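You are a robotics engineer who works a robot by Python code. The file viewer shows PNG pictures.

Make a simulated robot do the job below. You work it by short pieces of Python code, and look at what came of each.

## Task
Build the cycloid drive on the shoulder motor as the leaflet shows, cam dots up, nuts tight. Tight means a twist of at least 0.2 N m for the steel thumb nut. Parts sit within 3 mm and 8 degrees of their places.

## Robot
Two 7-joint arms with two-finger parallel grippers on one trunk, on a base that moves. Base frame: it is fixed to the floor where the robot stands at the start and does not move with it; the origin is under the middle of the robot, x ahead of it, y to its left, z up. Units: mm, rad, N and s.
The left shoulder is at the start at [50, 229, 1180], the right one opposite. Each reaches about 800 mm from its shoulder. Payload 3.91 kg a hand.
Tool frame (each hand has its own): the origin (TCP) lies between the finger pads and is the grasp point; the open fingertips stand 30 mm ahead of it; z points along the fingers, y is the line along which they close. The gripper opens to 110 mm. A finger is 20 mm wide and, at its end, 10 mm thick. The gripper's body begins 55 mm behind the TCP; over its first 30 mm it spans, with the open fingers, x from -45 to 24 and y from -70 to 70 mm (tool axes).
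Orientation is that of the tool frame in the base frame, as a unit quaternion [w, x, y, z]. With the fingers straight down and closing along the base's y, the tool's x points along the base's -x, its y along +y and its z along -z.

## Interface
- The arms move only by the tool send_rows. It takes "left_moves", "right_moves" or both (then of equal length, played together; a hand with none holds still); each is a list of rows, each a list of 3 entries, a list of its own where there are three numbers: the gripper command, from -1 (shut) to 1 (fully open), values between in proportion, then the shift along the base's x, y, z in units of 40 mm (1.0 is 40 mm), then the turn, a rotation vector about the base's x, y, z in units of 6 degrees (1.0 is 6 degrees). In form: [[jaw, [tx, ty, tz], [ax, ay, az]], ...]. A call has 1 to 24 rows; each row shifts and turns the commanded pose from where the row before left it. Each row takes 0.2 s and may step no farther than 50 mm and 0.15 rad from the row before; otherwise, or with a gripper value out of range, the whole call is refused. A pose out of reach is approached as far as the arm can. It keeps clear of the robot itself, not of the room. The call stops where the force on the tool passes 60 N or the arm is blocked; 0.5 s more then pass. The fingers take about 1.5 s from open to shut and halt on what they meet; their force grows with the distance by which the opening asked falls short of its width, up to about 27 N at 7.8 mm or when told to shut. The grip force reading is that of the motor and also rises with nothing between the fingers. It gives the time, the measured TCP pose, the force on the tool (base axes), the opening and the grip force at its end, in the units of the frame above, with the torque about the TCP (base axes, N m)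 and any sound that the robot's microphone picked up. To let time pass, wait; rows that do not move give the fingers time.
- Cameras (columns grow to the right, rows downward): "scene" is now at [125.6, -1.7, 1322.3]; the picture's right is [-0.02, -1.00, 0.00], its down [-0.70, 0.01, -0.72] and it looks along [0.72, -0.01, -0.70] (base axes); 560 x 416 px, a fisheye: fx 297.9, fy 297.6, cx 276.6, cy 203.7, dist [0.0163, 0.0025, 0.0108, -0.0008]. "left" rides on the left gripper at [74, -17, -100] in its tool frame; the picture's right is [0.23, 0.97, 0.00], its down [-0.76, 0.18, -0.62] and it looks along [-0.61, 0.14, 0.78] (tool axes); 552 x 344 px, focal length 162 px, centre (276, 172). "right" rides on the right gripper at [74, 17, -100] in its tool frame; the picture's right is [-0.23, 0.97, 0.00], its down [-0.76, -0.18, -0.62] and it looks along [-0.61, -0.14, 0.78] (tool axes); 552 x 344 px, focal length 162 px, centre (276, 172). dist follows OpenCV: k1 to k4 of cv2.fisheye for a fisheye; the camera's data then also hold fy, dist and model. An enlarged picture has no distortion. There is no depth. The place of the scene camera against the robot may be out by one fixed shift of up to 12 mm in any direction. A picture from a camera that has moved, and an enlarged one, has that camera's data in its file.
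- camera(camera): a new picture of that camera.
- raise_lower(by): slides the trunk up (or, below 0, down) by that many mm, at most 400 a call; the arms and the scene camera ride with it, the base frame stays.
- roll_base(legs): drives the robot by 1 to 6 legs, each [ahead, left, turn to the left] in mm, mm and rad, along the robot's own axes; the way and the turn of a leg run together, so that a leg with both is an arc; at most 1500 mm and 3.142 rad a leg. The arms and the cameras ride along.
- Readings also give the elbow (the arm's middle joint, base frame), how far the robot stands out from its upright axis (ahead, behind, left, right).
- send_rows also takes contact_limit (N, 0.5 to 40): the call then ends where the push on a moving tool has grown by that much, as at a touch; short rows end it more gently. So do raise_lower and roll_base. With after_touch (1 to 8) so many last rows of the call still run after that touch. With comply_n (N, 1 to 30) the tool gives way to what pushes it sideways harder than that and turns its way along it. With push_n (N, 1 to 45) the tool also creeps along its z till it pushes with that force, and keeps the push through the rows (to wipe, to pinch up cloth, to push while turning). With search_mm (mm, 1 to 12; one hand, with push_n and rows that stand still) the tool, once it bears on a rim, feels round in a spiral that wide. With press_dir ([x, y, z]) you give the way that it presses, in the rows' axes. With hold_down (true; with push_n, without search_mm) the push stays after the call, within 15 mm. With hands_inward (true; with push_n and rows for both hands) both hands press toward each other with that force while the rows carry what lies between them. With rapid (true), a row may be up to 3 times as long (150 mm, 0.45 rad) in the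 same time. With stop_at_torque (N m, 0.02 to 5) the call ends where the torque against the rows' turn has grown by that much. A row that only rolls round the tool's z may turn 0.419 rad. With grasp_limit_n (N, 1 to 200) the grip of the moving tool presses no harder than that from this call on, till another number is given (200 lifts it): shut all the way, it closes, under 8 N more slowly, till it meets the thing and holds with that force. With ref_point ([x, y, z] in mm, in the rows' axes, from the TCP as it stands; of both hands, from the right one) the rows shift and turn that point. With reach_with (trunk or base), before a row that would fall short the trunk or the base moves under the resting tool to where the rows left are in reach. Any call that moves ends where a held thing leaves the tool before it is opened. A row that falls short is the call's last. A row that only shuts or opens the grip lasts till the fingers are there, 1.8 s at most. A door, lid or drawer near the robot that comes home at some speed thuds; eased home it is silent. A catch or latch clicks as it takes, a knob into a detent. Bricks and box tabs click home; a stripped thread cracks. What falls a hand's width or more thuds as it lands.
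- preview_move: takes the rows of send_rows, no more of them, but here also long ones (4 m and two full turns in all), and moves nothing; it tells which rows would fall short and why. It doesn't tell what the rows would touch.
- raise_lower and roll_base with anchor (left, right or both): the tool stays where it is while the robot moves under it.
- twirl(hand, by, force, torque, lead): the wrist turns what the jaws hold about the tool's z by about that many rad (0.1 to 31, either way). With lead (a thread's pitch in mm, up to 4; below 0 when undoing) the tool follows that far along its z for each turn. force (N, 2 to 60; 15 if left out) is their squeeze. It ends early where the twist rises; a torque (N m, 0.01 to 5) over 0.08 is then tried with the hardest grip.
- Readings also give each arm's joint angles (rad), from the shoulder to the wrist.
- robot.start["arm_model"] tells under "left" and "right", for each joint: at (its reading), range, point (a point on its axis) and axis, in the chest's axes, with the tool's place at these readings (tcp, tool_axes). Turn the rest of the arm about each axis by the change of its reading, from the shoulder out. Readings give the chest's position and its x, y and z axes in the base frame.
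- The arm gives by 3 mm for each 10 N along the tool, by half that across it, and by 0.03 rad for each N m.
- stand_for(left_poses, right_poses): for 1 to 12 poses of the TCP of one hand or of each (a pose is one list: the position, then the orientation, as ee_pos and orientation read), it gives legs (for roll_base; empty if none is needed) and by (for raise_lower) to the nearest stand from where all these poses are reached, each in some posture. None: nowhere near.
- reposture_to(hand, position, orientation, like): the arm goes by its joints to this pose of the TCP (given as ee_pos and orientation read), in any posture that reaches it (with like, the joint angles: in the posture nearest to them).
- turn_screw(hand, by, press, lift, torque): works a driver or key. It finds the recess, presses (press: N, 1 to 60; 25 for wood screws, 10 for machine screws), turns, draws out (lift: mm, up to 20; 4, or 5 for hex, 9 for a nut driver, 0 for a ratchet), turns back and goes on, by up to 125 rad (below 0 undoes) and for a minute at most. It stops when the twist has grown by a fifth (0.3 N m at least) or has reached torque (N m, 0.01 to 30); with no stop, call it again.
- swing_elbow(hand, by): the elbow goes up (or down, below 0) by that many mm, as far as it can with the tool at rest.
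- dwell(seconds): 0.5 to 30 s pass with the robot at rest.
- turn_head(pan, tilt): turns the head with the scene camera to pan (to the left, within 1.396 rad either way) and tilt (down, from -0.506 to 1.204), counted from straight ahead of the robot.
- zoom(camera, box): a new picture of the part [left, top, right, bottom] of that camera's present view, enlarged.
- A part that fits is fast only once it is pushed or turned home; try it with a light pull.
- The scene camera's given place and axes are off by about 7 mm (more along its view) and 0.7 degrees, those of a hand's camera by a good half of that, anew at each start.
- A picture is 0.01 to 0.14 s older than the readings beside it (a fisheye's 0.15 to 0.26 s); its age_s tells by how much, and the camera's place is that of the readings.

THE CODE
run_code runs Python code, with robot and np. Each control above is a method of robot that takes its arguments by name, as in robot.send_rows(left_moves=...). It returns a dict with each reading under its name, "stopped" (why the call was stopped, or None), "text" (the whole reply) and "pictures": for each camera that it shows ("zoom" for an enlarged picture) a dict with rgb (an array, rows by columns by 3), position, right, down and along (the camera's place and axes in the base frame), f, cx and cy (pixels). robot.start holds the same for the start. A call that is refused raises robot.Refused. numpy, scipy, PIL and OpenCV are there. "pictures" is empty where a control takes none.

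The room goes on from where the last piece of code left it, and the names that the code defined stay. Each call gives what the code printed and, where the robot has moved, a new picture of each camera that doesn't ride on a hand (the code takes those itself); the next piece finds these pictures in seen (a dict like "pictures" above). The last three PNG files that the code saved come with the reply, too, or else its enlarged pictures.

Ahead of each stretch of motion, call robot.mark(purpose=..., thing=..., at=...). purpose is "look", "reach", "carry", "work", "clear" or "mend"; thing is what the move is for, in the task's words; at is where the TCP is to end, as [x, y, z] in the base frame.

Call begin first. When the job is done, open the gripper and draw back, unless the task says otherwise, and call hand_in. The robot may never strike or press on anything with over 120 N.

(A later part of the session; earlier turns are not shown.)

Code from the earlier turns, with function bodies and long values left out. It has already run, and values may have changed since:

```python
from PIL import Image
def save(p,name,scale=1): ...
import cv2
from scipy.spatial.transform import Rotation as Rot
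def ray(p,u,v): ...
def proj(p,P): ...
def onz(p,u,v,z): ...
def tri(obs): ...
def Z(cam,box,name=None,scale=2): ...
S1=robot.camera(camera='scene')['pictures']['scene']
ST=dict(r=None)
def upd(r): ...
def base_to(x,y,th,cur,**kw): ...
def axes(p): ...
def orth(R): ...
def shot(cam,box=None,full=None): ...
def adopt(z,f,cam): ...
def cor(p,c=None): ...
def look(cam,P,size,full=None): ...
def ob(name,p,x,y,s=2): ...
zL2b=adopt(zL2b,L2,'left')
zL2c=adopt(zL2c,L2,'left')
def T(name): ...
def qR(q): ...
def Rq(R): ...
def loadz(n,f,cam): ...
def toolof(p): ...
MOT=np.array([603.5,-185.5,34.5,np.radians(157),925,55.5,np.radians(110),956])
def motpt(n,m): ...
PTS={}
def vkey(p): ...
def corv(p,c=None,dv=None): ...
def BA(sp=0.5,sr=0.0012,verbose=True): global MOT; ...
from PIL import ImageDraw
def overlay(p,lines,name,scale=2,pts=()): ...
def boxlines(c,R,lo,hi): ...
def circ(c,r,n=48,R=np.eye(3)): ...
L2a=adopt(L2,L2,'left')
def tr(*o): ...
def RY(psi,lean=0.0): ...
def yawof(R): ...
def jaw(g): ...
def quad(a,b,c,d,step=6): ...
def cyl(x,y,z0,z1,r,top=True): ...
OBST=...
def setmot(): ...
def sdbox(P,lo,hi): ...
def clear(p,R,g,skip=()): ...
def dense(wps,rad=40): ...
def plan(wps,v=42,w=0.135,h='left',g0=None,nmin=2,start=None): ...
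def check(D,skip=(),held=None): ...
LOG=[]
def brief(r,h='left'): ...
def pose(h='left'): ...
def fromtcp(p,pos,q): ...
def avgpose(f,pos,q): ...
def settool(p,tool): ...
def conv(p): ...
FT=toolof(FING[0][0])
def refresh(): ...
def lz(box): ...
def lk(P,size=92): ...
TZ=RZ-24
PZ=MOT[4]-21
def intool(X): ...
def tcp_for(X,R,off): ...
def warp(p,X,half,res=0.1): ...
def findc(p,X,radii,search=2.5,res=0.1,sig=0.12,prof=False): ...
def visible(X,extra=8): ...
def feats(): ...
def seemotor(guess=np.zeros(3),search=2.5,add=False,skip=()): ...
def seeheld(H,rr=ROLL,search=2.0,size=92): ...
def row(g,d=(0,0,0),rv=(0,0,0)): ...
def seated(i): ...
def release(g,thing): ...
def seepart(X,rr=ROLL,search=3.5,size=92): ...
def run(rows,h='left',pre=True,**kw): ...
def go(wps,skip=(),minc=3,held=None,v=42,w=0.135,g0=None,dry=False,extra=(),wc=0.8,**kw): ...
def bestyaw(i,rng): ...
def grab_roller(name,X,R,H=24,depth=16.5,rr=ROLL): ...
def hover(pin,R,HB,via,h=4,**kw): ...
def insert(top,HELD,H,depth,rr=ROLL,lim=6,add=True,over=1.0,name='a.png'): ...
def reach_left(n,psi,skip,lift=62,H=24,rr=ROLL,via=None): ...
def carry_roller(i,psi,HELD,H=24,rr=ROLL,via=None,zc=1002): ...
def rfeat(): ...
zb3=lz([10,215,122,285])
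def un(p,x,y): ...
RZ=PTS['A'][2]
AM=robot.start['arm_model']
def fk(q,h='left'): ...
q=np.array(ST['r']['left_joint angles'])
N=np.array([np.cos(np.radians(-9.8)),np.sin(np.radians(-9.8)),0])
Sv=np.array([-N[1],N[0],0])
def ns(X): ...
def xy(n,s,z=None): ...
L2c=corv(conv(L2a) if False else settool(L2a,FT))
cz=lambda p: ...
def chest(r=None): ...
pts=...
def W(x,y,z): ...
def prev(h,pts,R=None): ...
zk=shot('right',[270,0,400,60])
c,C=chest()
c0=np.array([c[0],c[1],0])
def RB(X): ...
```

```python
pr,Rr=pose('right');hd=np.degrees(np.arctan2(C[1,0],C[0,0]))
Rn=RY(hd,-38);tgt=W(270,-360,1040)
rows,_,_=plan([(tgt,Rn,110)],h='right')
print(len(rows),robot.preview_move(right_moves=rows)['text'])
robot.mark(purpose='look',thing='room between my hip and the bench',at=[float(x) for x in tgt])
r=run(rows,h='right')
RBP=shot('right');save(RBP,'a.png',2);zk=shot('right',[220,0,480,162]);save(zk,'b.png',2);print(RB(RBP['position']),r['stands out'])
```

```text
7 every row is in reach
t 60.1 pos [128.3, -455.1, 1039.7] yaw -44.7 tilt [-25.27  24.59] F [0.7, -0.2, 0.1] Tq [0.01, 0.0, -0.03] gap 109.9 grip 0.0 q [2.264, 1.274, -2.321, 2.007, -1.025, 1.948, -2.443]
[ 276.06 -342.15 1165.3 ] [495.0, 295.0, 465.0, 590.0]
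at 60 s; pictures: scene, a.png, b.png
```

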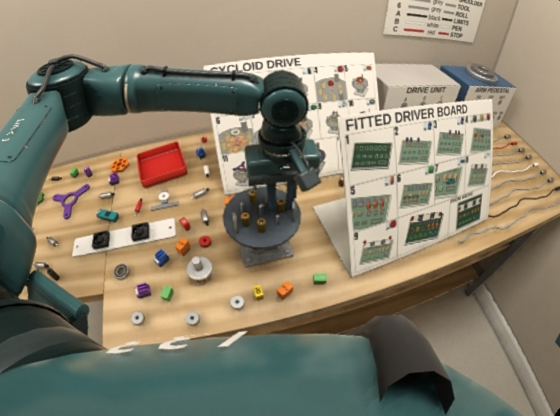

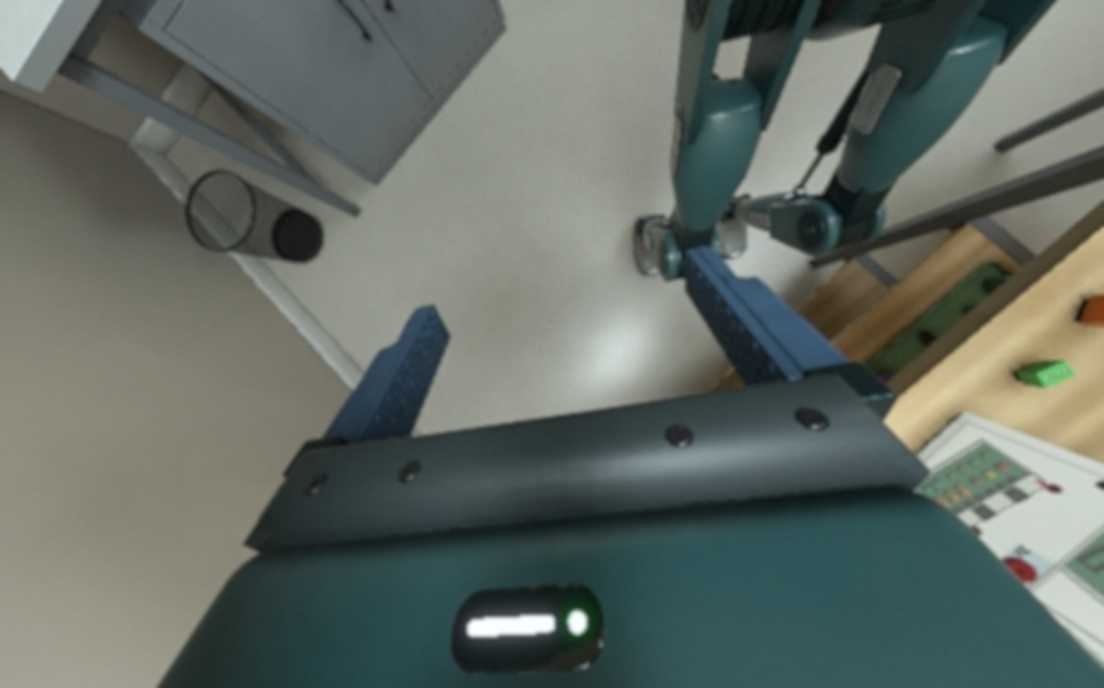

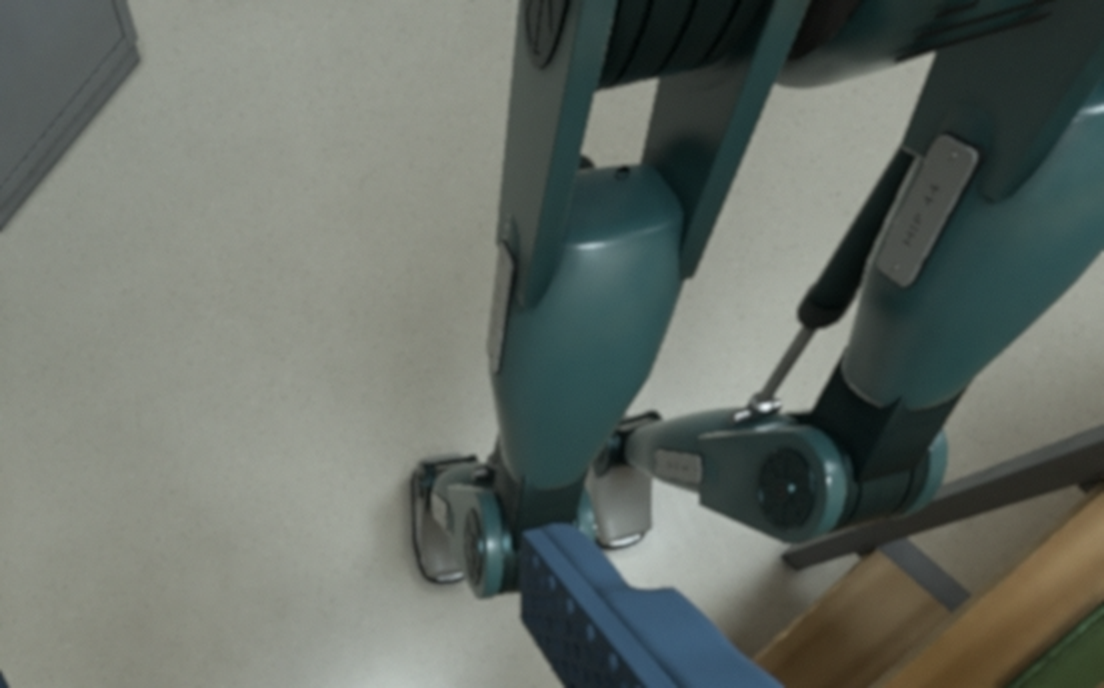

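```python
for nm,x,y in [('cab1',377,183),('cab2',505,28),('deskleg',358,212),('bin',298,235)]:
    X=onz(RBP,x/2,y/2,0);print(nm,np.round(X),np.round(ns(X)))
print('desk corner',ns(onz(RBP,12/2,80/2,750)))
def ony(p,x,y,Y):
    o,d=ray(p,x/2,y/2);o=RB(o);d=C.T@d;return o+d*(Y-o[1])/d[1]
def onzr(p,x,y,Z): return RB(onz(p,x/2,y/2,Z))
print('feet',onzr(zk,415,470,0),onzr(zk,422,575,0),onzr(zk,592,540,0),onzr(zk,645,540,0))
# symmetric pairs: knee outer caps, thigh plates
for Y in[190,200,210,220]:
    print(Y,'kneeR outer',ony(zk,474,548,-Y),'hip cap',ony(zk,545,8,-Y),'plateR',ony(zk,500,305,-Y))
for Y in[80,90,100,110]:
    print(Y,'kneeL inner',ony(zk,791,487,Y),'plateL',ony(zk,926,211,Y))
```

```text
cab1 [-901. -450.    0.] [-811. -596.    0.]
cab2 [-776.  273.    0.] [-811.  136.    0.]
deskleg [-908. -585.    0.] [-795. -731.    0.]
bin [-1086.  -804.     0.] [-933. -978.    0.]
desk corner [-771.7  -795.12  750.  ]
feet [ -93.5  -149.99    0.  ] [  76.94 -168.79    0.  ] [77.23 96.61  0.  ] [ 94.05 172.82   0.  ]
190 kneeR outer [ 144.99 -190.    486.11] hip cap [ -31.12 -190.    818.27] plateR [  28.49 -190.    681.71]
200 kneeR outer [ 153.6  -200.    530.75] hip cap [ -10.93 -200.    841.08] plateR [  44.76 -200.    713.49]
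210 kneeR outer [ 162.22 -210.    575.39] hip cap [   9.26 -210.    863.89] plateR [  61.03 -210.    745.27]
220 kneeR outer [ 170.83 -220.    620.03] hip cap [  29.44 -220.    886.7 ] plateR [  77.3  -220.    777.06]
80 kneeL inner [150.92  80.   491.49] plateL [ 26.88  80.   658.55]
90 kneeL inner [147.96  90.   475.53] plateL [ 20.98  90.   646.55]
100 kneeL inner [144.99 100.   459.57] plateL [ 15.08 100.   634.54]
110 kneeL inner [142.03 110.   443.6 ] plateL [  9.17 110.   622.54]
at 60 s; pictures: none, as the robot has not moved
```

```python
def basepose(): 
    c,C=chest();x,y,th=ST['r']['robot x, y, heading'];return x,y,th
def stand(n,s,phi,**kw):
    X=xy(n,s);r=base_to(X[0],X[1],np.radians(phi-9.8),basepose(),**kw);refresh();ST['cmd']=pose()[0].copy()
    x,y,th=basepose();print('base ns',ns([x,y]),'phi %.1f'%(np.degrees(th)+9.8),'stopped',r['stopped'],r['stands out'],'chest',r['chest position']);print(brief(r));return r
def head(pan,tilt): r=upd(robot.turn_head(pan=float(pan),tilt=float(tilt)));refresh();return r
PTS['F']=np.array([1018,455,RZ]);p0,R0_=pose()
robot.mark(purpose='reach',thing='far brass roller',at=[1018.,455.,841.])
go([(p0+[0,0,75],R0_,21,25),(xy(690,110,1010),RY(-5),28)],skip=('roll5',))
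stand(232,365,-90)
head(1.15,0.75)
save(ST['f'],'a.png',2)
```

```text
9 rows; clear [(8.7, 'plate', 'tip', (603.0, -224.0, 932.0)), (9.6, 'shaft', 'fing', (603.0, -224.0, 932.0)), (9.9, 'roll4', 'tip', (603.0, -224.0, 932.0)), (13.4, 'T2', 'fing', (603.0, -224.0, 937.0))]
t 62.6 pos [698.7, -7.2, 1011.1] yaw -4.9 tilt [0. 0.] F [0.4, -0.2, -1.1] Tq [-0.01, 0.0, 0.03] gap 27.2 grip 0.1 q [1.688, 1.417, -1.621, 2.094, 1.62, -1.618, 1.372] | left joints allow a turn about the tool's z of: [4.363, -1.571]
   cam-tool [ 698.68   -7.95 1011.19] yaw -4.96 tilt [-0.04 -0.03] move err [-0.05  1.4   1.18]
   cmd-meas [-0.03 -0.71 -0.83]
base ns [236.82 365.64] phi -90.6 stopped None [447.0, 295.0, 595.0, 590.0] chest [292.1, 318.7, 1179.4]
t 65.6 pos [581.9, -102.1, 1010.4] yaw -60.4 tilt [-0.04  0.16] F [-0.2, 0.5, 0.4] Tq [0.03, 0.01, 0.02] gap 27.2 grip 0.1 q [1.688, 1.417, -1.621, 2.094, 1.62, -1.618, 1.372]
at 67 s; pictures: scene, a.png
```

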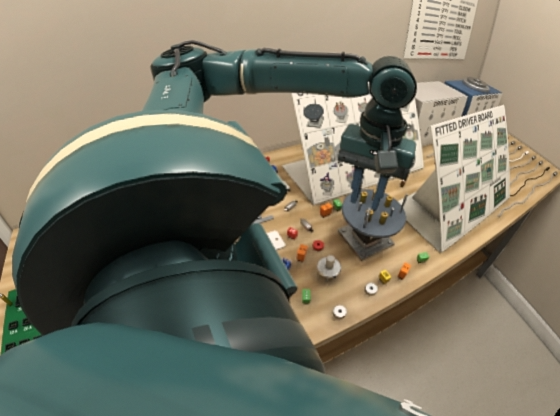

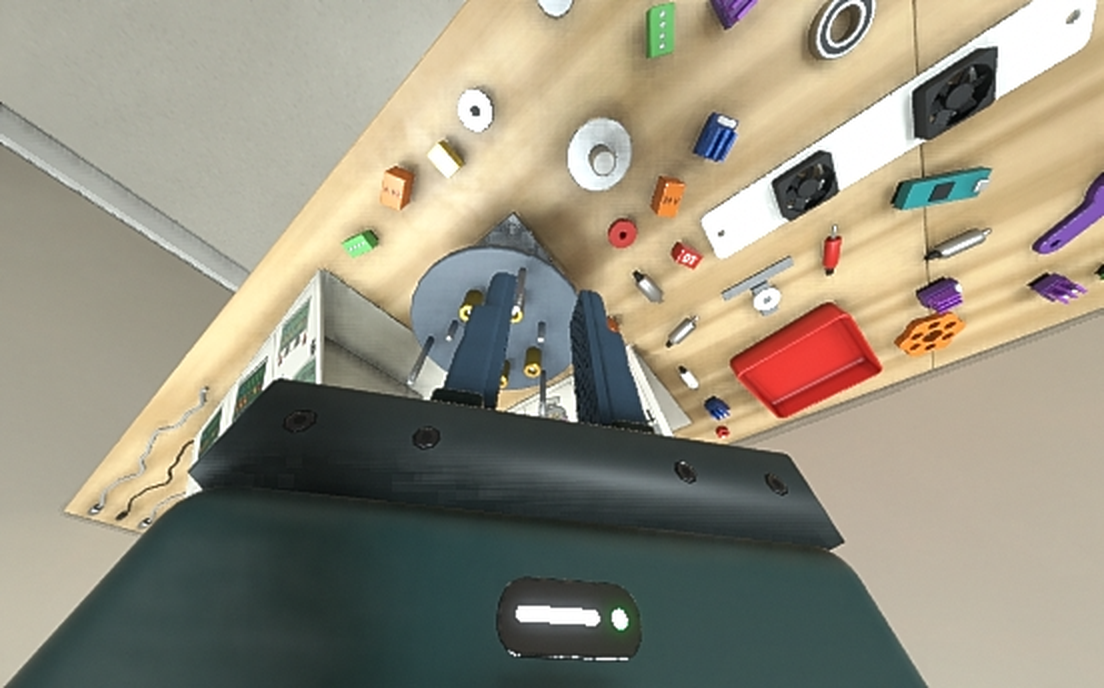

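```python
d=seemotor(search=4)
p0,R0_=pose();X=PTS['F']
for psi in[-50,-20,10]:
    R=RY(psi)
    go([(xy(800,120,1000),RY((psi-60)/2),28,120),([X[0]-10,X[1]-30,950],R,28,50),([X[0],X[1],X[2]+45],R,28,5),([X[0],X[1],X[2]+17],R,28)],dry=True,v=47)
```

```text
motor offset [-0.36 -0.8  -0.54] yaw -0.05 {'P2': 0.17, 'R3': 0.36, 'P6': 0.04}
19 rows; clear [(38.8, 'T0', 'tip', (606.0, -93.0, 1010.0)), (71.5, 'roll1', 'tip', (606.0, -93.0, 1010.0)), (78.9, 'roll0', 'tip', (583.0, -102.0, 1011.0)), (83.7, 'P2', 'tip', (630.0, -84.0, 1009.0))]
every row is in reach
19 rows; clear [(38.6, 'T0', 'tip', (606.0, -93.0, 1010.0)), (71.3, 'roll1', 'tip', (606.0, -93.0, 1010.0)), (78.9, 'roll0', 'tip', (583.0, -102.0, 1011.0)), (82.9, 'P2', 'tip', (630.0, -84.0, 1009.0))]
every row is in reach
20 rows; clear [(38.5, 'T0', 'tip', (606.0, -93.0, 1010.0)), (71.0, 'roll1', 'tip', (606.0, -93.0, 1010.0)), (78.9, 'roll0', 'tip', (583.0, -102.0, 1011.0)), (82.3, 'P2', 'tip', (630.0, -84.0, 1009.0))]
every row is in reach
at 67 s; pictures: scene, 314_zoom.png, 315_zoom.png, 316_zoom.png
```

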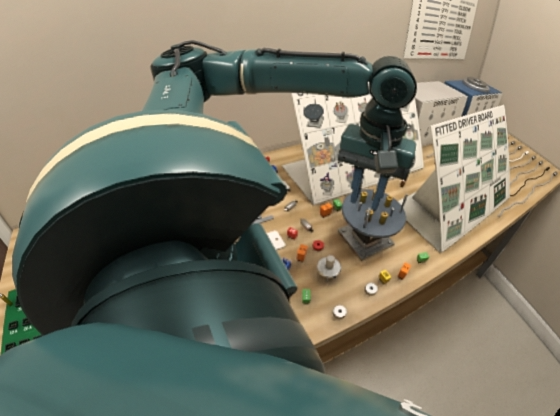

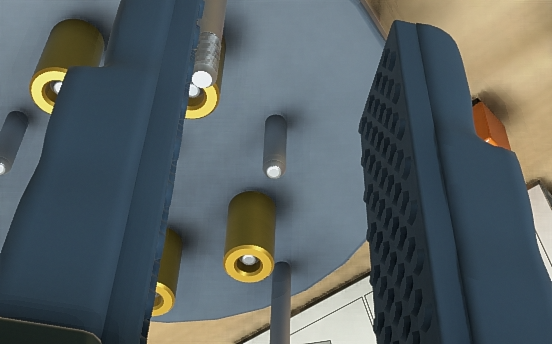

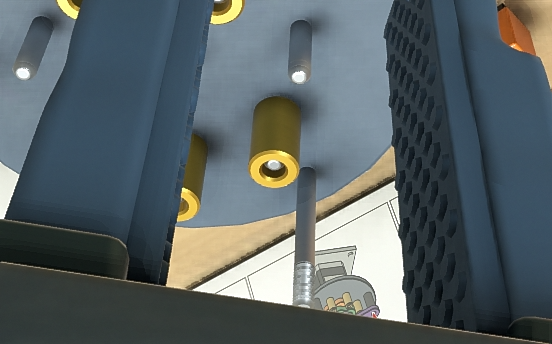

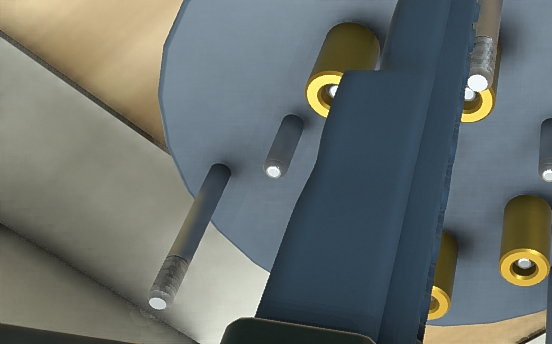

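```python
R=RY(-40)
go([(xy(800,120,1000),RY(-52),28,120),([X[0]-10,X[1]-30,950],R,28,50),([X[0],X[1],X[2]+48],R,28)],v=47)
X,z=seepart(PTS['F'],search=7);overlay(cor(z),[circ(X,3.95),circ(X-[0,0,.6],7)],'a.png');save(ST['f'],'b.png',2)
zb4=lk(xy(1015,-200,815),70);Image.fromarray(zb4['rgb'][::-1,::-1]).resize((1104,688),Image.LANCZOS).save('c.png')
```

```text
19 rows; clear [(38.7, 'T0', 'tip', (606.0, -93.0, 1010.0)), (71.5, 'roll1', 'tip', (606.0, -93.0, 1010.0)), (78.9, 'roll0', 'tip', (583.0, -102.0, 1011.0)), (83.5, 'P2', 'tip', (630.0, -84.0, 1009.0))]
t 71.9 pos [1019.1, 456.0, 871.1] yaw -40.2 tilt [-0.16 -0.43] F [0.5, 0.1, -0.8] Tq [-0.01, 0.05, 0.0] gap 27.2 grip 0.1 q [1.431, 2.466, -2.307, 0.876, 2.262, -1.058, -0.777] | left joints allow a turn about the tool's z of: [2.269, -3.84]
   cam-tool [1019.43  455.64  872.01] yaw -40.21 tilt [-0.04 -0.4 ] move err [ 1.16  0.25 -0.13]
   cmd-meas [-1.05 -0.52  0.02]
part [1019.74  453.7   824.06] off [ 1.74 -1.3   0.  ] score 0.37
at 72 s; pictures: scene, a.png, b.png, c.png
```

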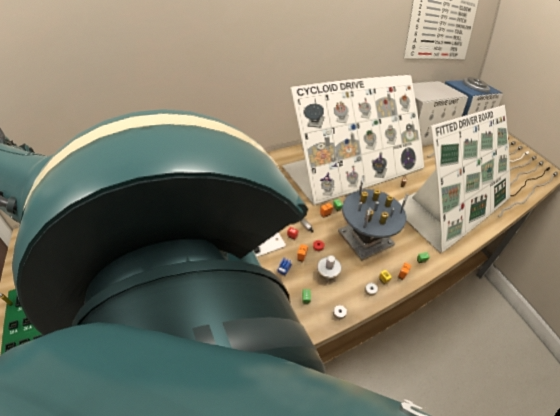

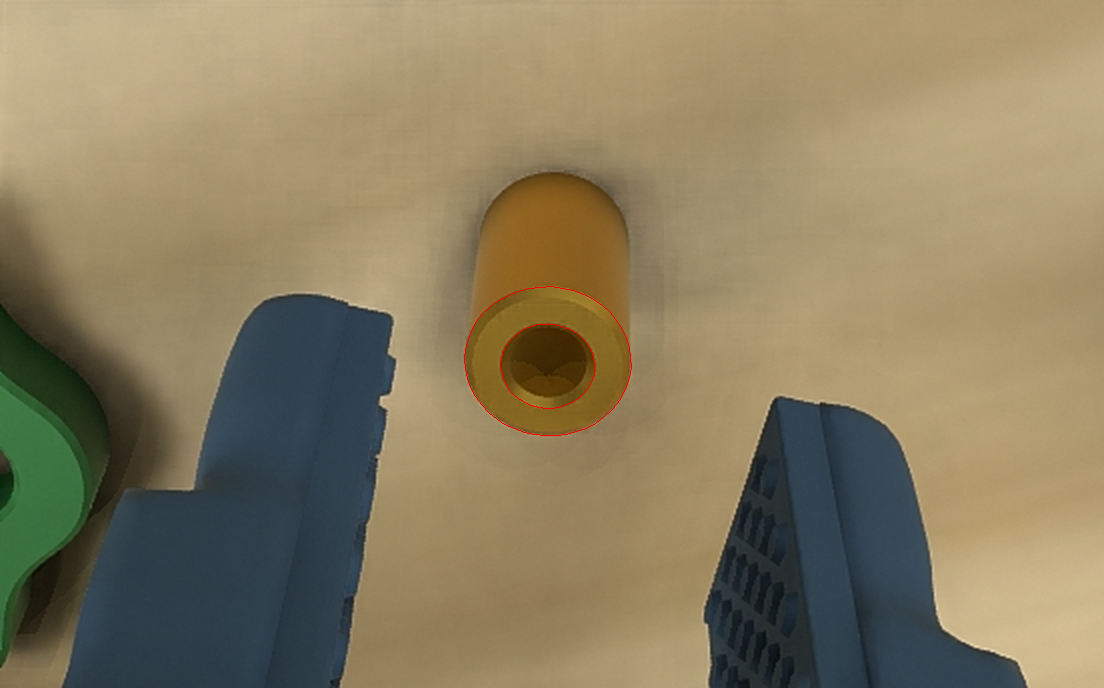

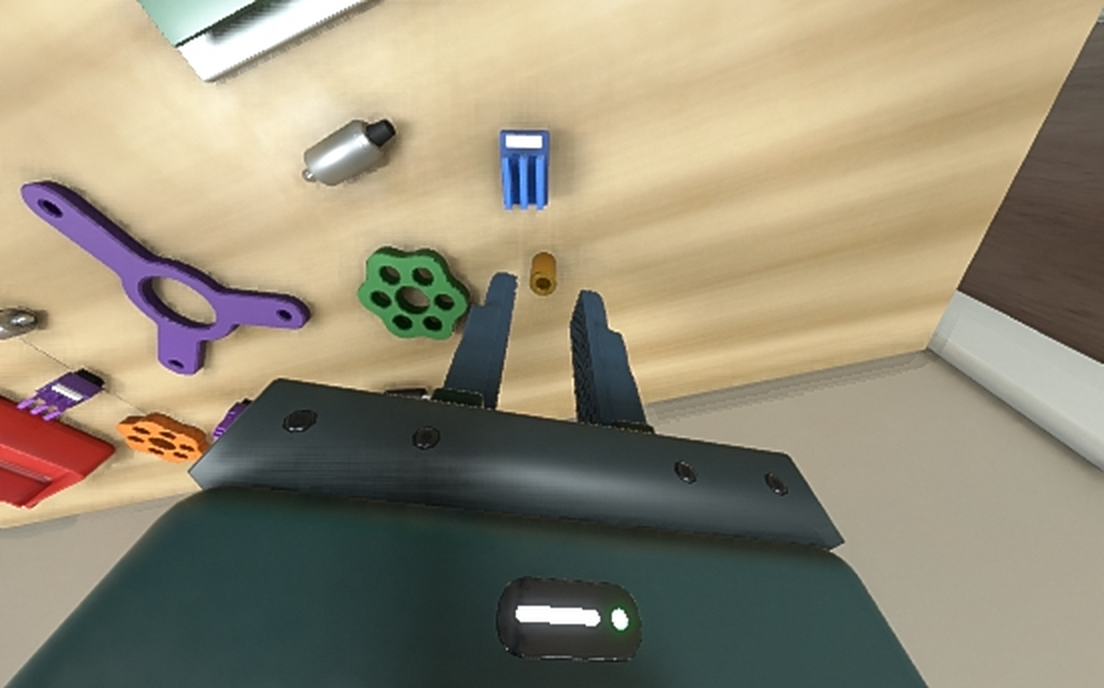

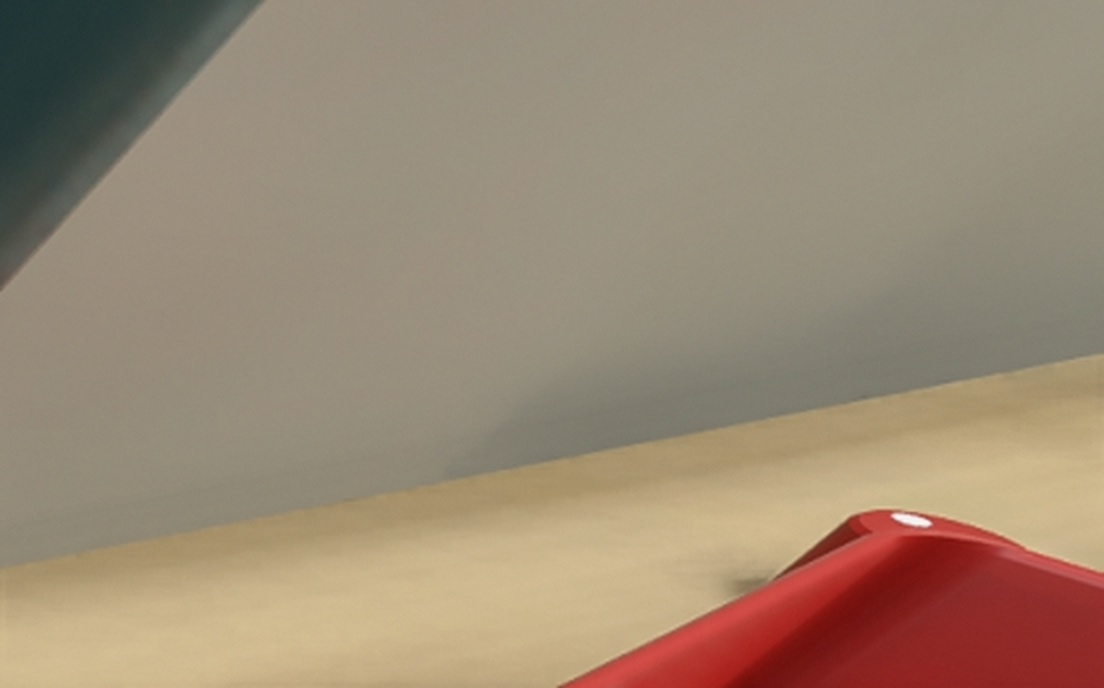

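```python
gr1=lz([165,117,257,174]);sp1=lz([0,80,170,190]);or1=lz([40,190,132,247])
def topview(p,X,half,name,res=0.1,lines=(),scale=1):
    Wm,a=warp(cor(p),np.array(X,float),half,res);im=Image.fromarray(np.clip(Wm,0,255).astype('uint8'));d=ImageDraw.Draw(im)
    for L in lines:
        col=(255,0,0)
        if isinstance(L,tuple): L,col=L
        d.line([((half-(q[1]-X[1]))/res,(half-(q[0]-X[0]))/res) for q in L],fill=col)
    if name: im.save(name)
    return im
topview(gr1,[1000,380,TZ+8],45,'a.png')
Z('scene',[350,105,425,180],'b.png');Z('scene',[296,95,366,165],'c.png')
```

```text
at 72 s; pictures: a.png, b.png, c.png
```

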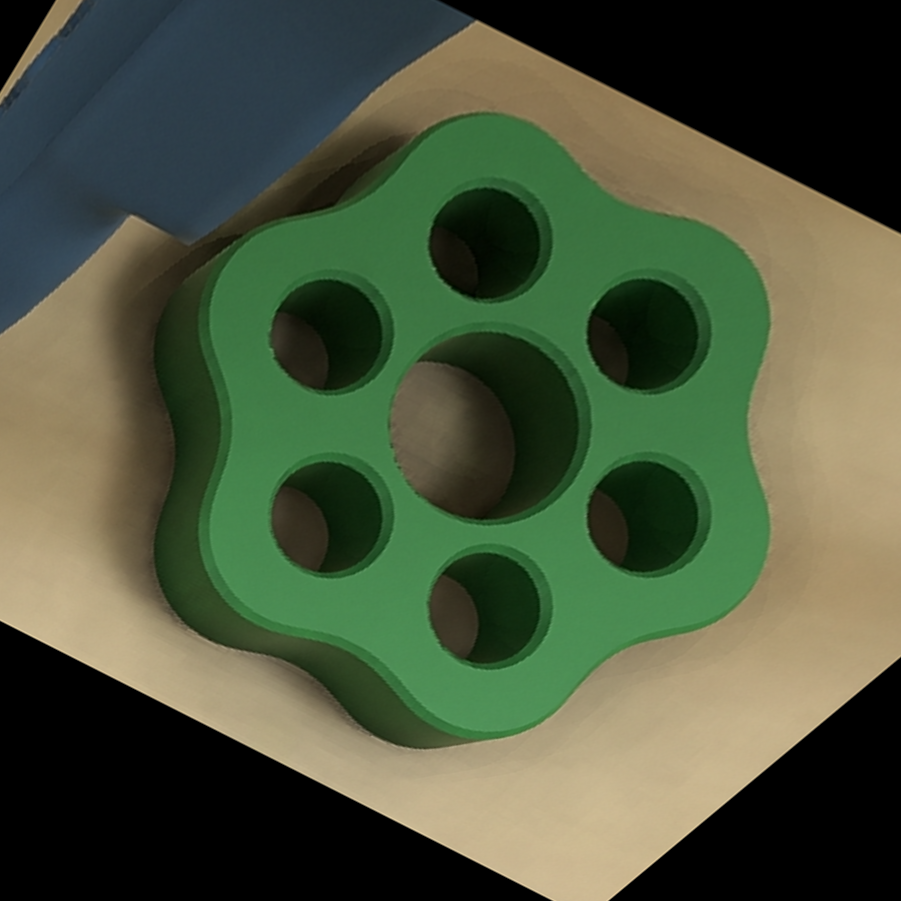

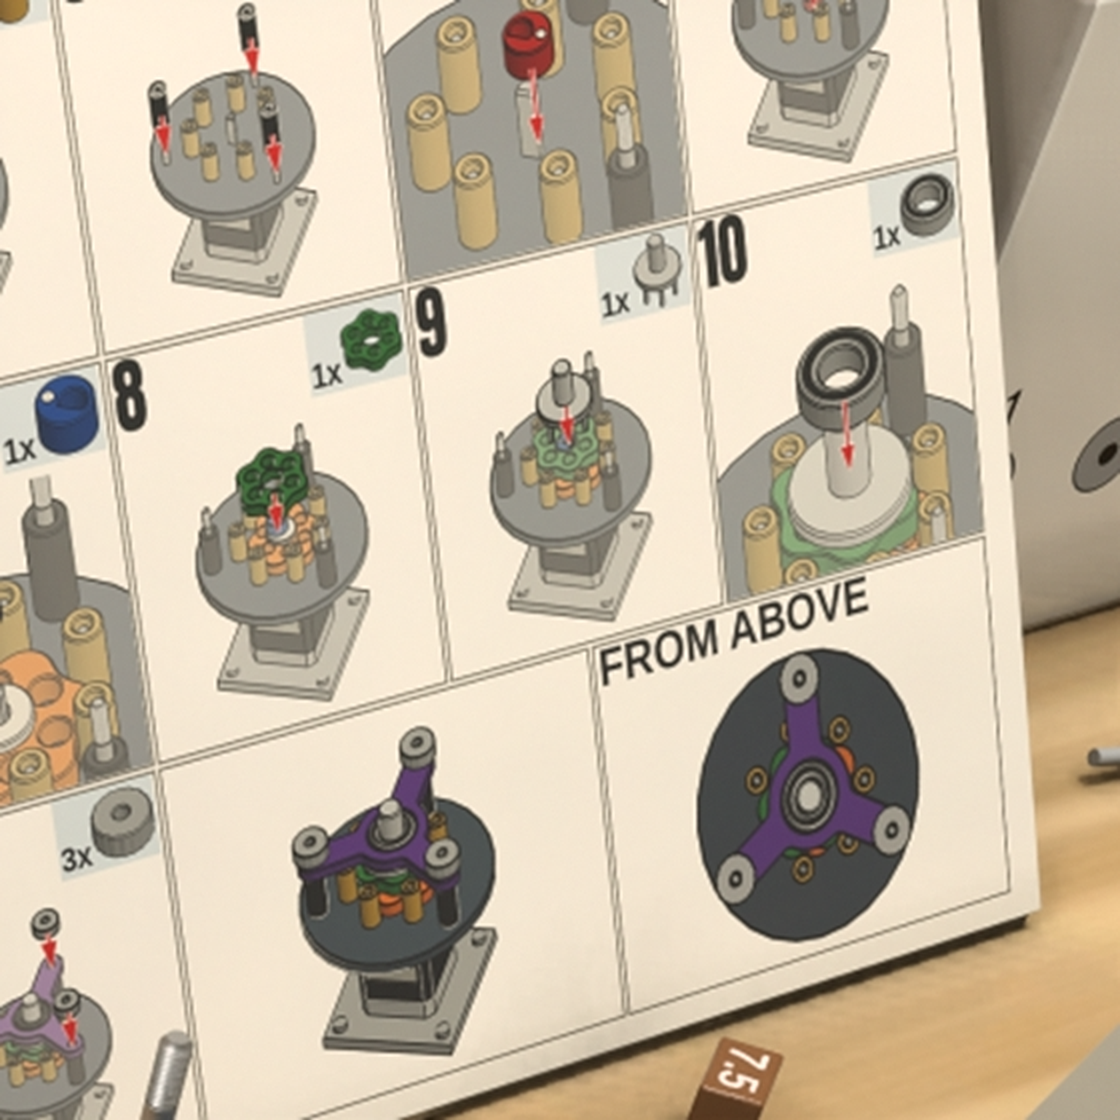

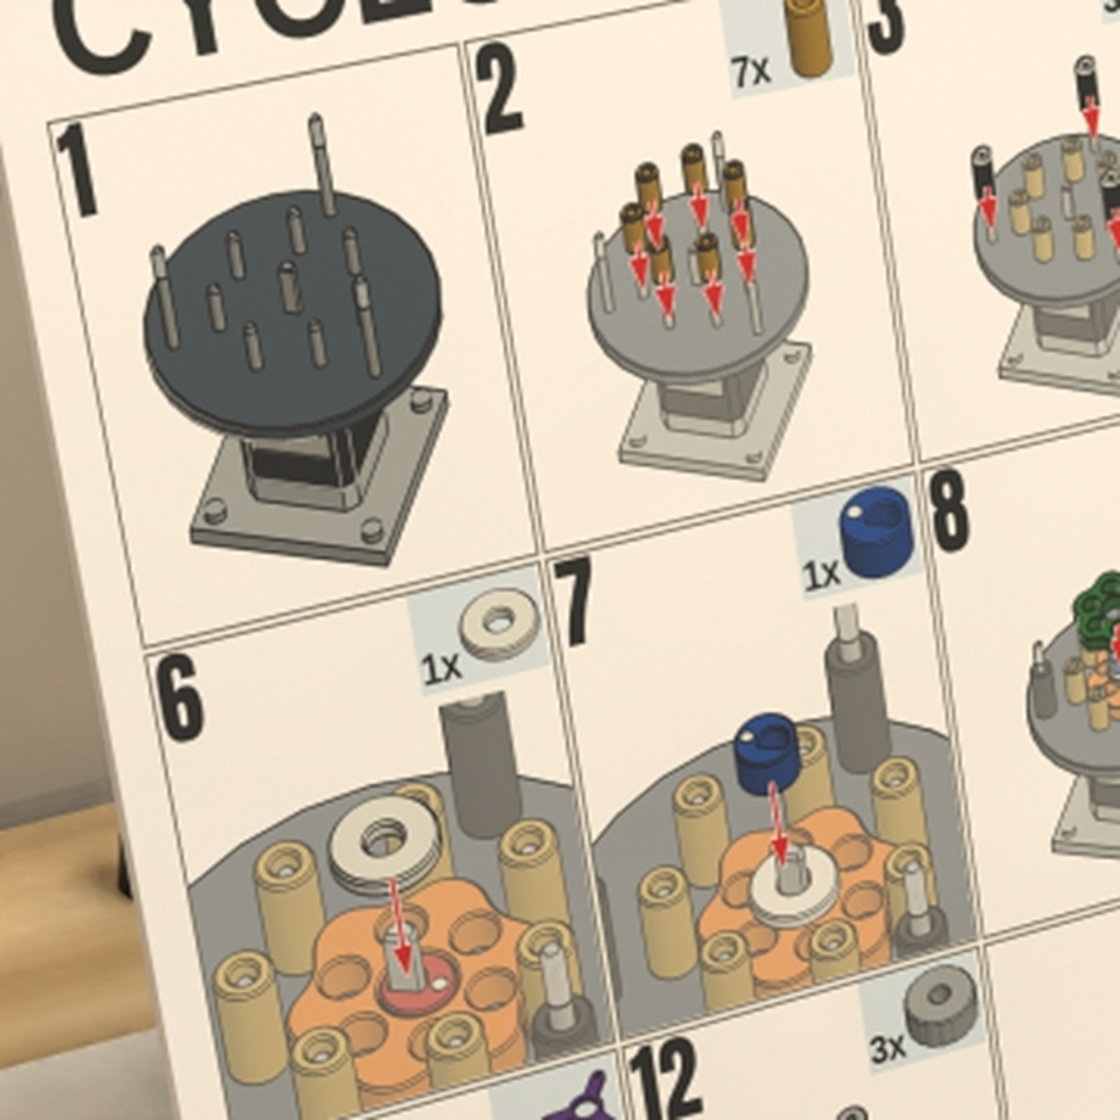

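```python
HELD,z=grab_roller('F',X,RY(-40));HB=HELD+[0,0,24];p0,R0_=pose()
pin=motpt('P6',MOT);robot.mark(purpose='carry',thing='brass roller onto its pin',at=[float(pin[0]),float(pin[1]),float(PZ+HB[2])])
go([(p0+[-3,-3,85],R0_,0,50),(xy(905,400,975),RY(-58),0)],held=14,v=45)
zb4=lk(xy(1015,-200,815),80);Image.fromarray(zb4['rgb'][::-1,::-1]).resize((1104,688),Image.LANCZOS).save('a.png');save(ST['f'],'b.png',2)
sp2=lk([946,254,806],200);save(sp2,'c.png',2)
```

```text
4 rows; clear []
t 73.8 pos [1019.4, 454.1, 840.9] yaw -39.6 tilt [0.15 0.07] F [0.1, -0.4, 0.9] Tq [0.0, 0.01, 0.06] gap 12.5 grip 26.8 q [1.513, 2.433, -2.393, 0.822, 2.267, -1.016, -0.778] | left joints allow a turn about the tool's z of: [2.269, -3.84]
   cam-tool [1019.3   453.72  841.31] yaw -39.66 tilt [0.18 0.07] move err [-0.97 -0.24  0.76]
   cmd-meas [-0.06 -0.19 -0.51]
held [ 0.66 -0.   17.24] score 0.34
8 rows; clear []
t 75.8 pos [961.6, 242.0, 975.4] yaw -58.2 tilt [-0.03  0.41] F [-0.2, -0.2, 0.4] Tq [0.01, 0.02, -0.01] gap 12.4 grip 27.3 q [0.819, 2.477, -1.791, 1.613, 2.253, -0.941, -0.433] | left joints allow a turn about the tool's z of: [2.793, -3.84]
   cam-tool [961.24 241.4  976.49] yaw -58.20 tilt [-0.    0.44] move err [1.31 1.13 1.08]
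   cmd-meas [-0.96 -0.92 -1.12]
at 76 s; pictures: scene, a.png, b.png, c.png
```

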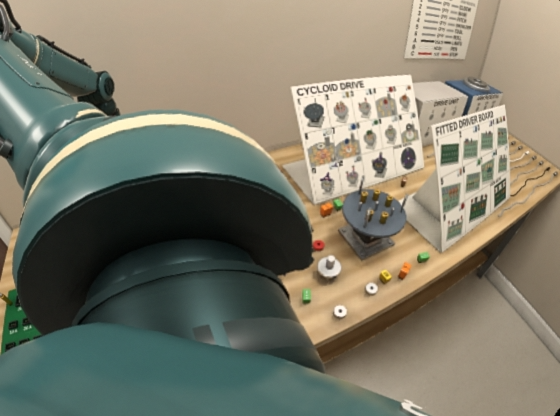

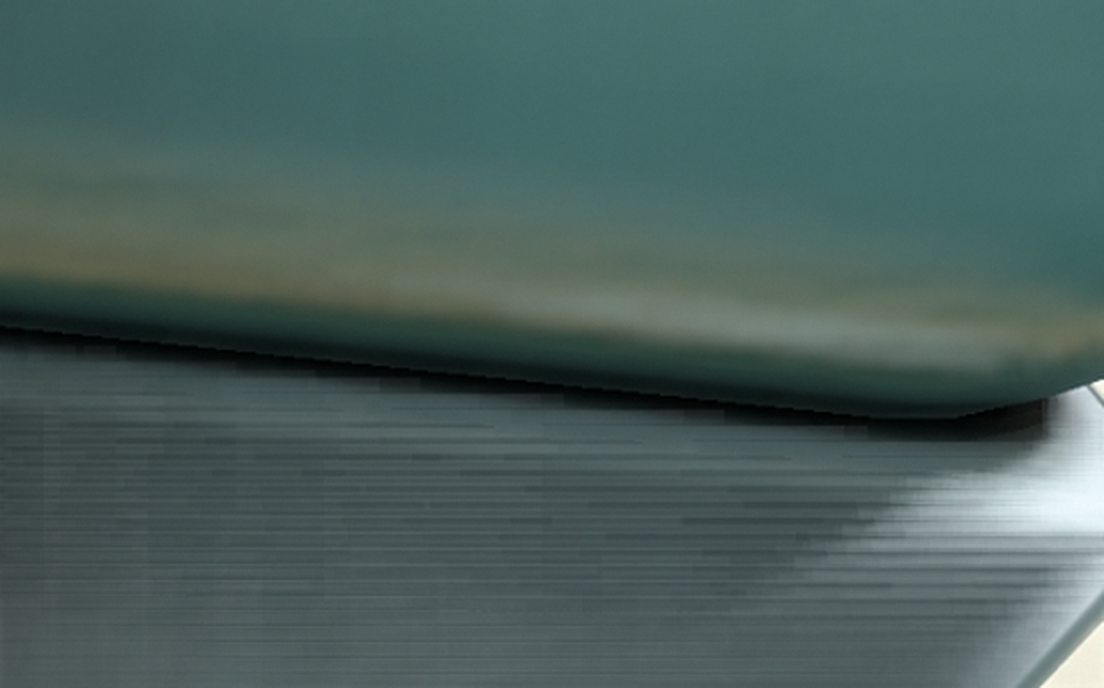

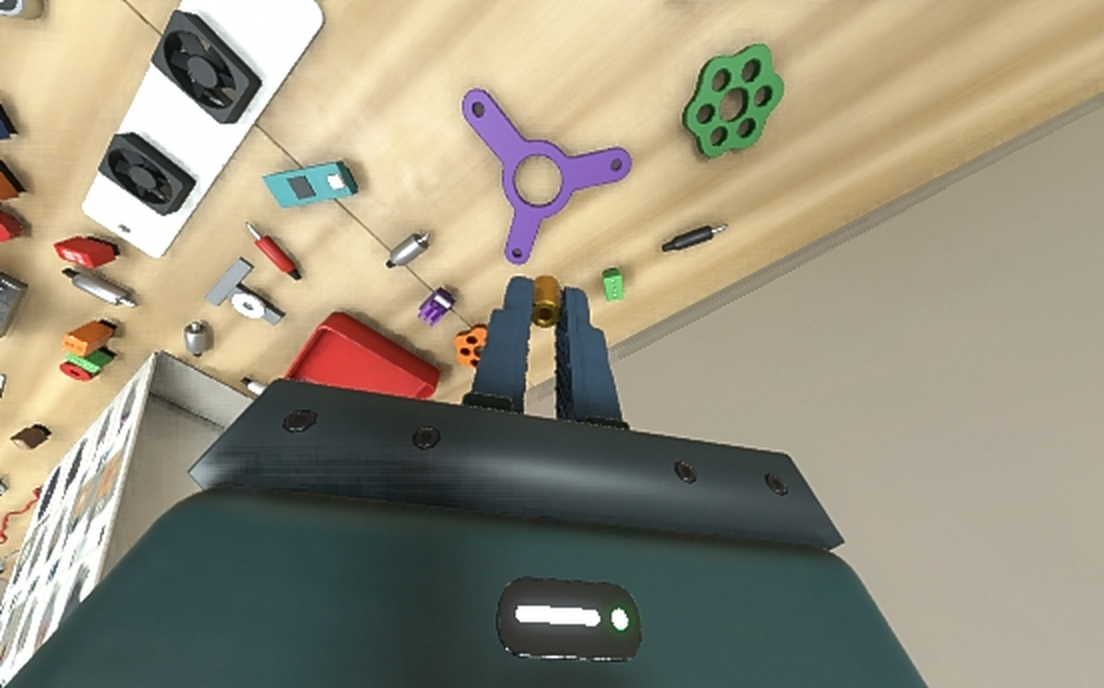

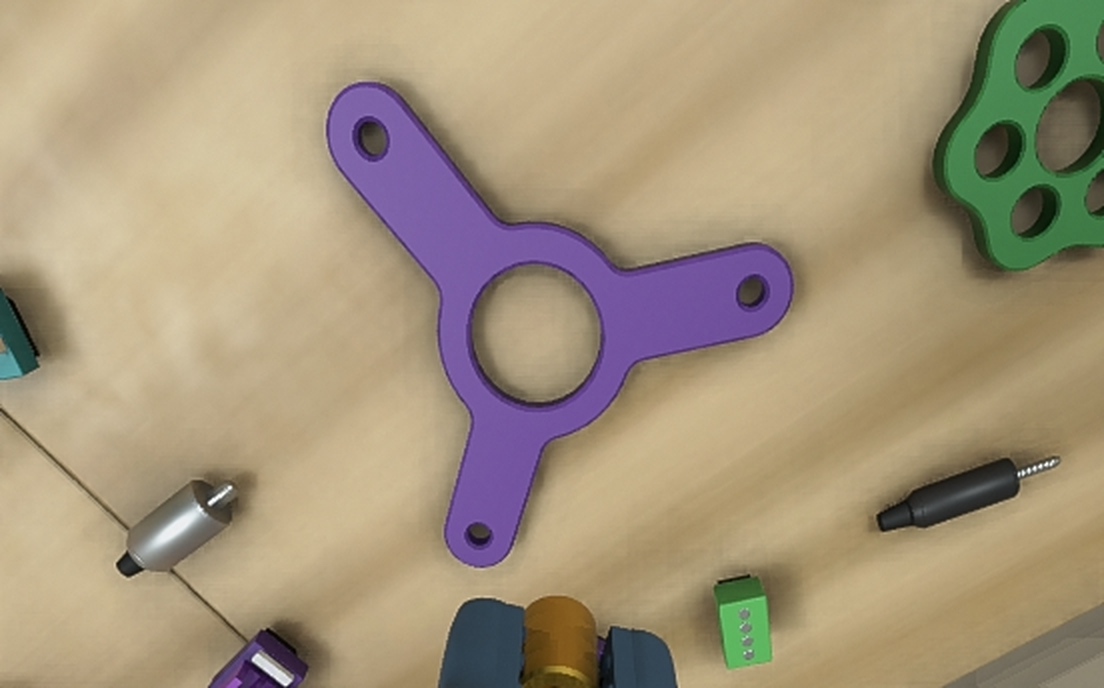

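```python
from matplotlib.path import Path as MPath
```

```text
Traceback (most recent call last):
  File "code56", line 2, in <module>
    from matplotlib.path import Path as MPath
ModuleNotFoundError: No module named 'matplotlib'
at 76 s; pictures: none, as the robot has not moved
```

```python
BODY=np.array([(10,688),(170,505),(205,488),(188,470),(275,378),(465,395),(505,275),(590,285),(630,428),(793,452),(845,543),(930,688)],np.float32)/2
def campose(p,R):
    f=settool(ST['f'],(np.array(p,float),R));return cor(f)
def seen_frac(p,R,pts):
    c=campose(p,R);ok=[]
    for X in pts:
        u,v=proj(c,X);good=(X-c['position'])@c['along']>0 and 4<u<548 and 4<v<340 and cv2.pointPolygonTest(BODY,(float(u),float(v)),True)<-3
        a=ns(c['position']);b=ns(X);t=np.linspace(0,1,200)[:,None];Q=a*(1-t)+b*t
        ins=(Q[:,1]<-105)&(Q[:,1]>-360)&(Q[:,2]<1066)&(Q[:,0]<961-34*(Q[:,2]-804)/262)|((Q[:,1]<-24)&(Q[:,2]<1066)&(Q[:,0]<790+137*(Q[:,2]-800)/266))
        ok.append(good and not ins.any())
    return np.mean(ok)
strip=[xy(n,s,820) for n in(990,1015,1040) for s in range(-140,-480,-40)]
for n,s,z in[(900,300,990),(880,220,1000),(840,150,1000)]:
    print(n,s,[(psi,le,round(seen_frac(xy(n,s,z),RY(psi,le),strip),2)) for le in(0,25,40) for psi in range(-110,-10,10) if seen_frac(xy(n,s,z),RY(psi,le),strip)>0.6])
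```

```text
900 300 [(-70, 25, np.float64(0.67)), (-60, 25, np.float64(0.63)), (-70, 40, np.float64(0.67))]
880 220 [(-110, 40, np.float64(0.93))]
840 150 [(-110, 25, np.float64(0.67)), (-110, 40, np.float64(0.67))]
at 76 s; pictures: none, as the robot has not moved
```

```python
res=[];p0,R0_=pose()
for n,s,z in[(900,280,1000),(910,230,1010),(890,200,1020),(930,250,1000)]:
    for le in range(0,55,5):
        for psi in range(-130,-30,5):
            R=RY(psi,le);fr=seen_frac(xy(n,s,z),R,strip)
            if fr>0.95: res.append((round(np.degrees(Rot.from_matrix(R@R0_.T).magnitude())),n,s,z,psi,le,round(float(fr),2)))
print(sorted(res)[:10])
```

```text
[(65, 890, 200, 1020, -120, 20, 1.0), (66, 890, 200, 1020, -120, 25, 1.0), (66, 890, 200, 1020, -115, 35, 1.0), (66, 900, 280, 1000, -120, 25, 0.96), (66, 910, 230, 1010, -120, 25, 0.96), (68, 890, 200, 1020, -120, 30, 1.0), (68, 890, 200, 1020, -110, 45, 1.0), (68, 900, 280, 1000, -120, 30, 1.0), (68, 910, 230, 1010, -120, 30, 1.0), (68, 930, 250, 1000, -120, 30, 0.96)]
at 76 s; pictures: none, as the robot has not moved
```

```python
OBST['wall']=quad(xy(1066,-500,800),xy(1066,800,800),xy(1066,800,1400),xy(1066,-500,1400),12)
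robot.mark(purpose='look',thing='seventh roller behind the leaflet',at=[float(x) for x in xy(890,200,1020)])
go([(xy(890,200,1020),RY(-120,24),0)],held=14,v=45)
zb4=lk(xy(1015,-260,815),110);Image.fromarray(zb4['rgb'][::-1,::-1]).resize((1104,688),Image.LANCZOS).save('a.png');save(ST['f'],'b.png',2)
```

```text
10 rows; clear [(89.4, 'wall', 'body', (960.0, 241.0, 976.0))]
t 78.2 pos [910.0, 45.1, 1018.4] yaw -120.1 tilt [-11.83 -20.52] F [-0.3, 0.0, -0.4] Tq [-0.02, -0.01, 0.0] gap 12.4 grip 27.0 q [1.124, 2.286, -1.478, 1.593, 2.272, -1.136, -1.206] | left joints allow a turn about the tool's z of: [1.92, -4.538]
   cam-tool [ 910.22   45.11 1019.33] yaw -120.13 tilt [-11.84 -20.51] move err [-1.6  -1.22 -1.57]
   cmd-meas [0.45 0.21 0.32]
at 78 s; pictures: scene, a.png, b.png
```

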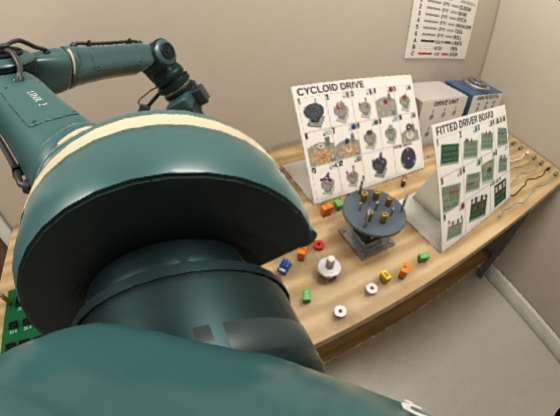

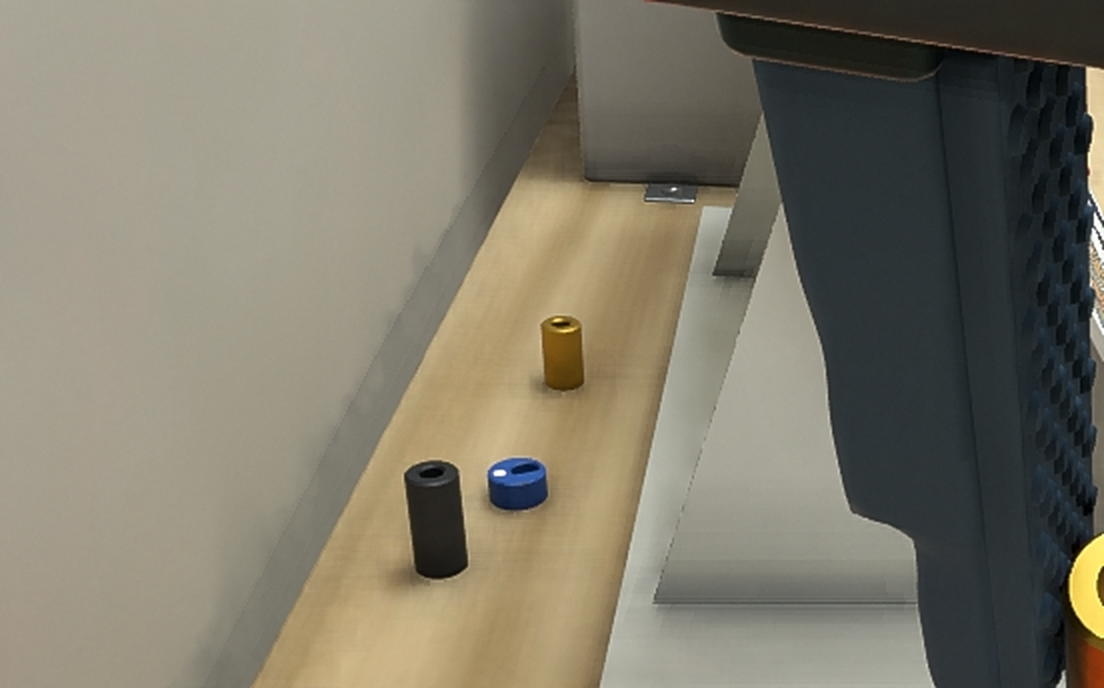

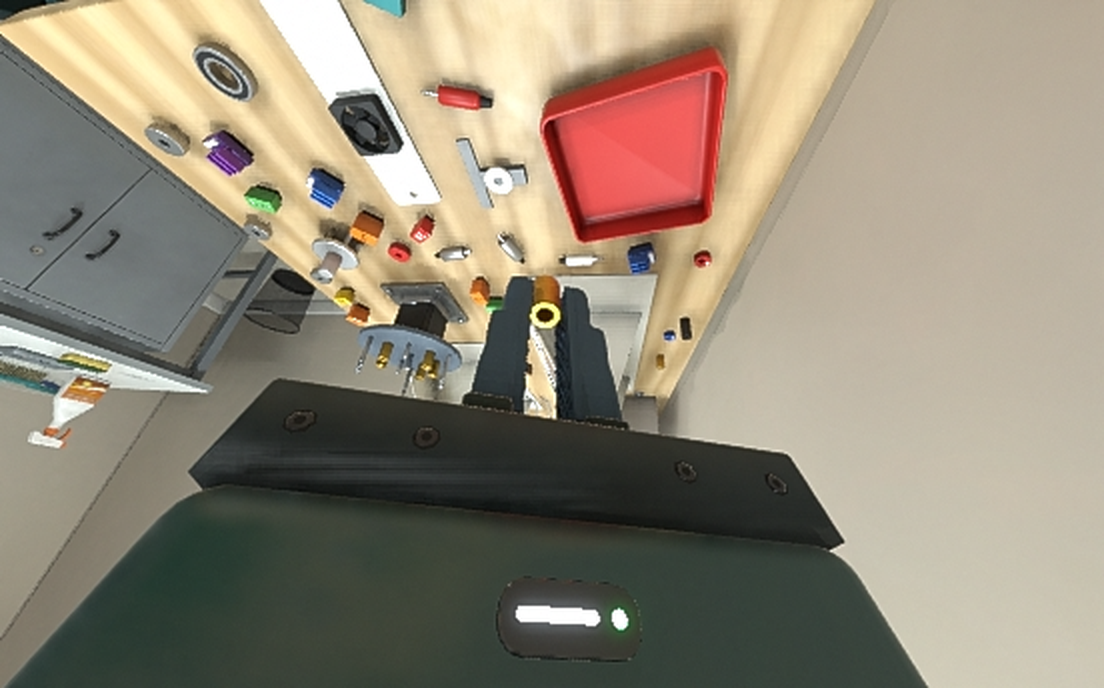

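```python
c4=cor(zb4)
Gp=onz(c4,*un(zb4,561,323),RZ);print('G',Gp,ns(Gp),'base',ns(onz(c4,*un(zb4,564,381),TZ)))
t=tri([(c4,*un(zb4,432,471)),(cor(zb3),*un(zb3,850,24))]);print('spacer',t,ns(t[0]),'base',ns(onz(c4,*un(zb4,442,566),TZ)))
print('blue dot',tri([(c4,*un(zb4,499,473)),(cor(zb3),*un(zb3,968,162))]),'centre',ns(onz(c4,*un(zb4,518,470),TZ+9)))
for nm,x,y,z in[('strut1',654,602,804),('strut2',713,274,804),('footcorner',703,207,804),('foot',603,688,804),('box',585,181,TZ),('edge',255,685,TZ),('edge',575,75,TZ)]: print(nm,ns(onz(c4,*un(zb4,x,y),z)))
o,d=ray(c4,*un(zb4,780,205));o=ns(o);d=ns(d);print('strut edge pt',o+d*(-105-o[1])/d[1])
S3=shot('scene');pz=shot('scene',[395,0,485,70]);save(pz,'c.png',2)
bl4=lk(onz(c4,*un(zb4,518,470),TZ+9),40);rd4=lk([1006,-168,TZ+9],40)
a_=topview(bl4,onz(c4,*un(zb4,518,470),TZ+9),15,None,res=0.06);b_=topview(rd4,[1006,-168,TZ+9],15,None,res=0.06)
im=Image.new('RGB',(1004,502));im.paste(a_,(0,0));im.paste(b_,(502,0));im.save('a.png')
wa4=lk([822,-16,TZ+10],70);save(wa4,'b.png',2)
```

```text
G [ 952.29 -427.22  824.06] [1011.11 -258.9   824.06] base [1011.78 -260.63  799.68]
spacer (array([ 991.01, -303.48,  832.82]), [0.4, 0.4]) [1028.21 -130.37  832.82] base [1028.64 -131.81  799.68]
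blue dot (array([ 974.45, -342.26,  809.7 ]), [0.2, 0.2]) centre [1013.38 -175.81  808.68]
strut1 [ 963.86 -105.47  804.  ]
strut2 [ 964.3 -359.2  804. ]
footcorner [ 974.53 -441.77  804.  ]
foot [973.09 -63.63 804.  ]
box [1034.02 -484.09  799.68]
edge [1063.83  -72.43  799.68]
edge [1064.25 -668.71  799.68]
strut edge pt [ 927.4 -105.   928.3]
at 78 s; pictures: c.png, a.png, b.png
```

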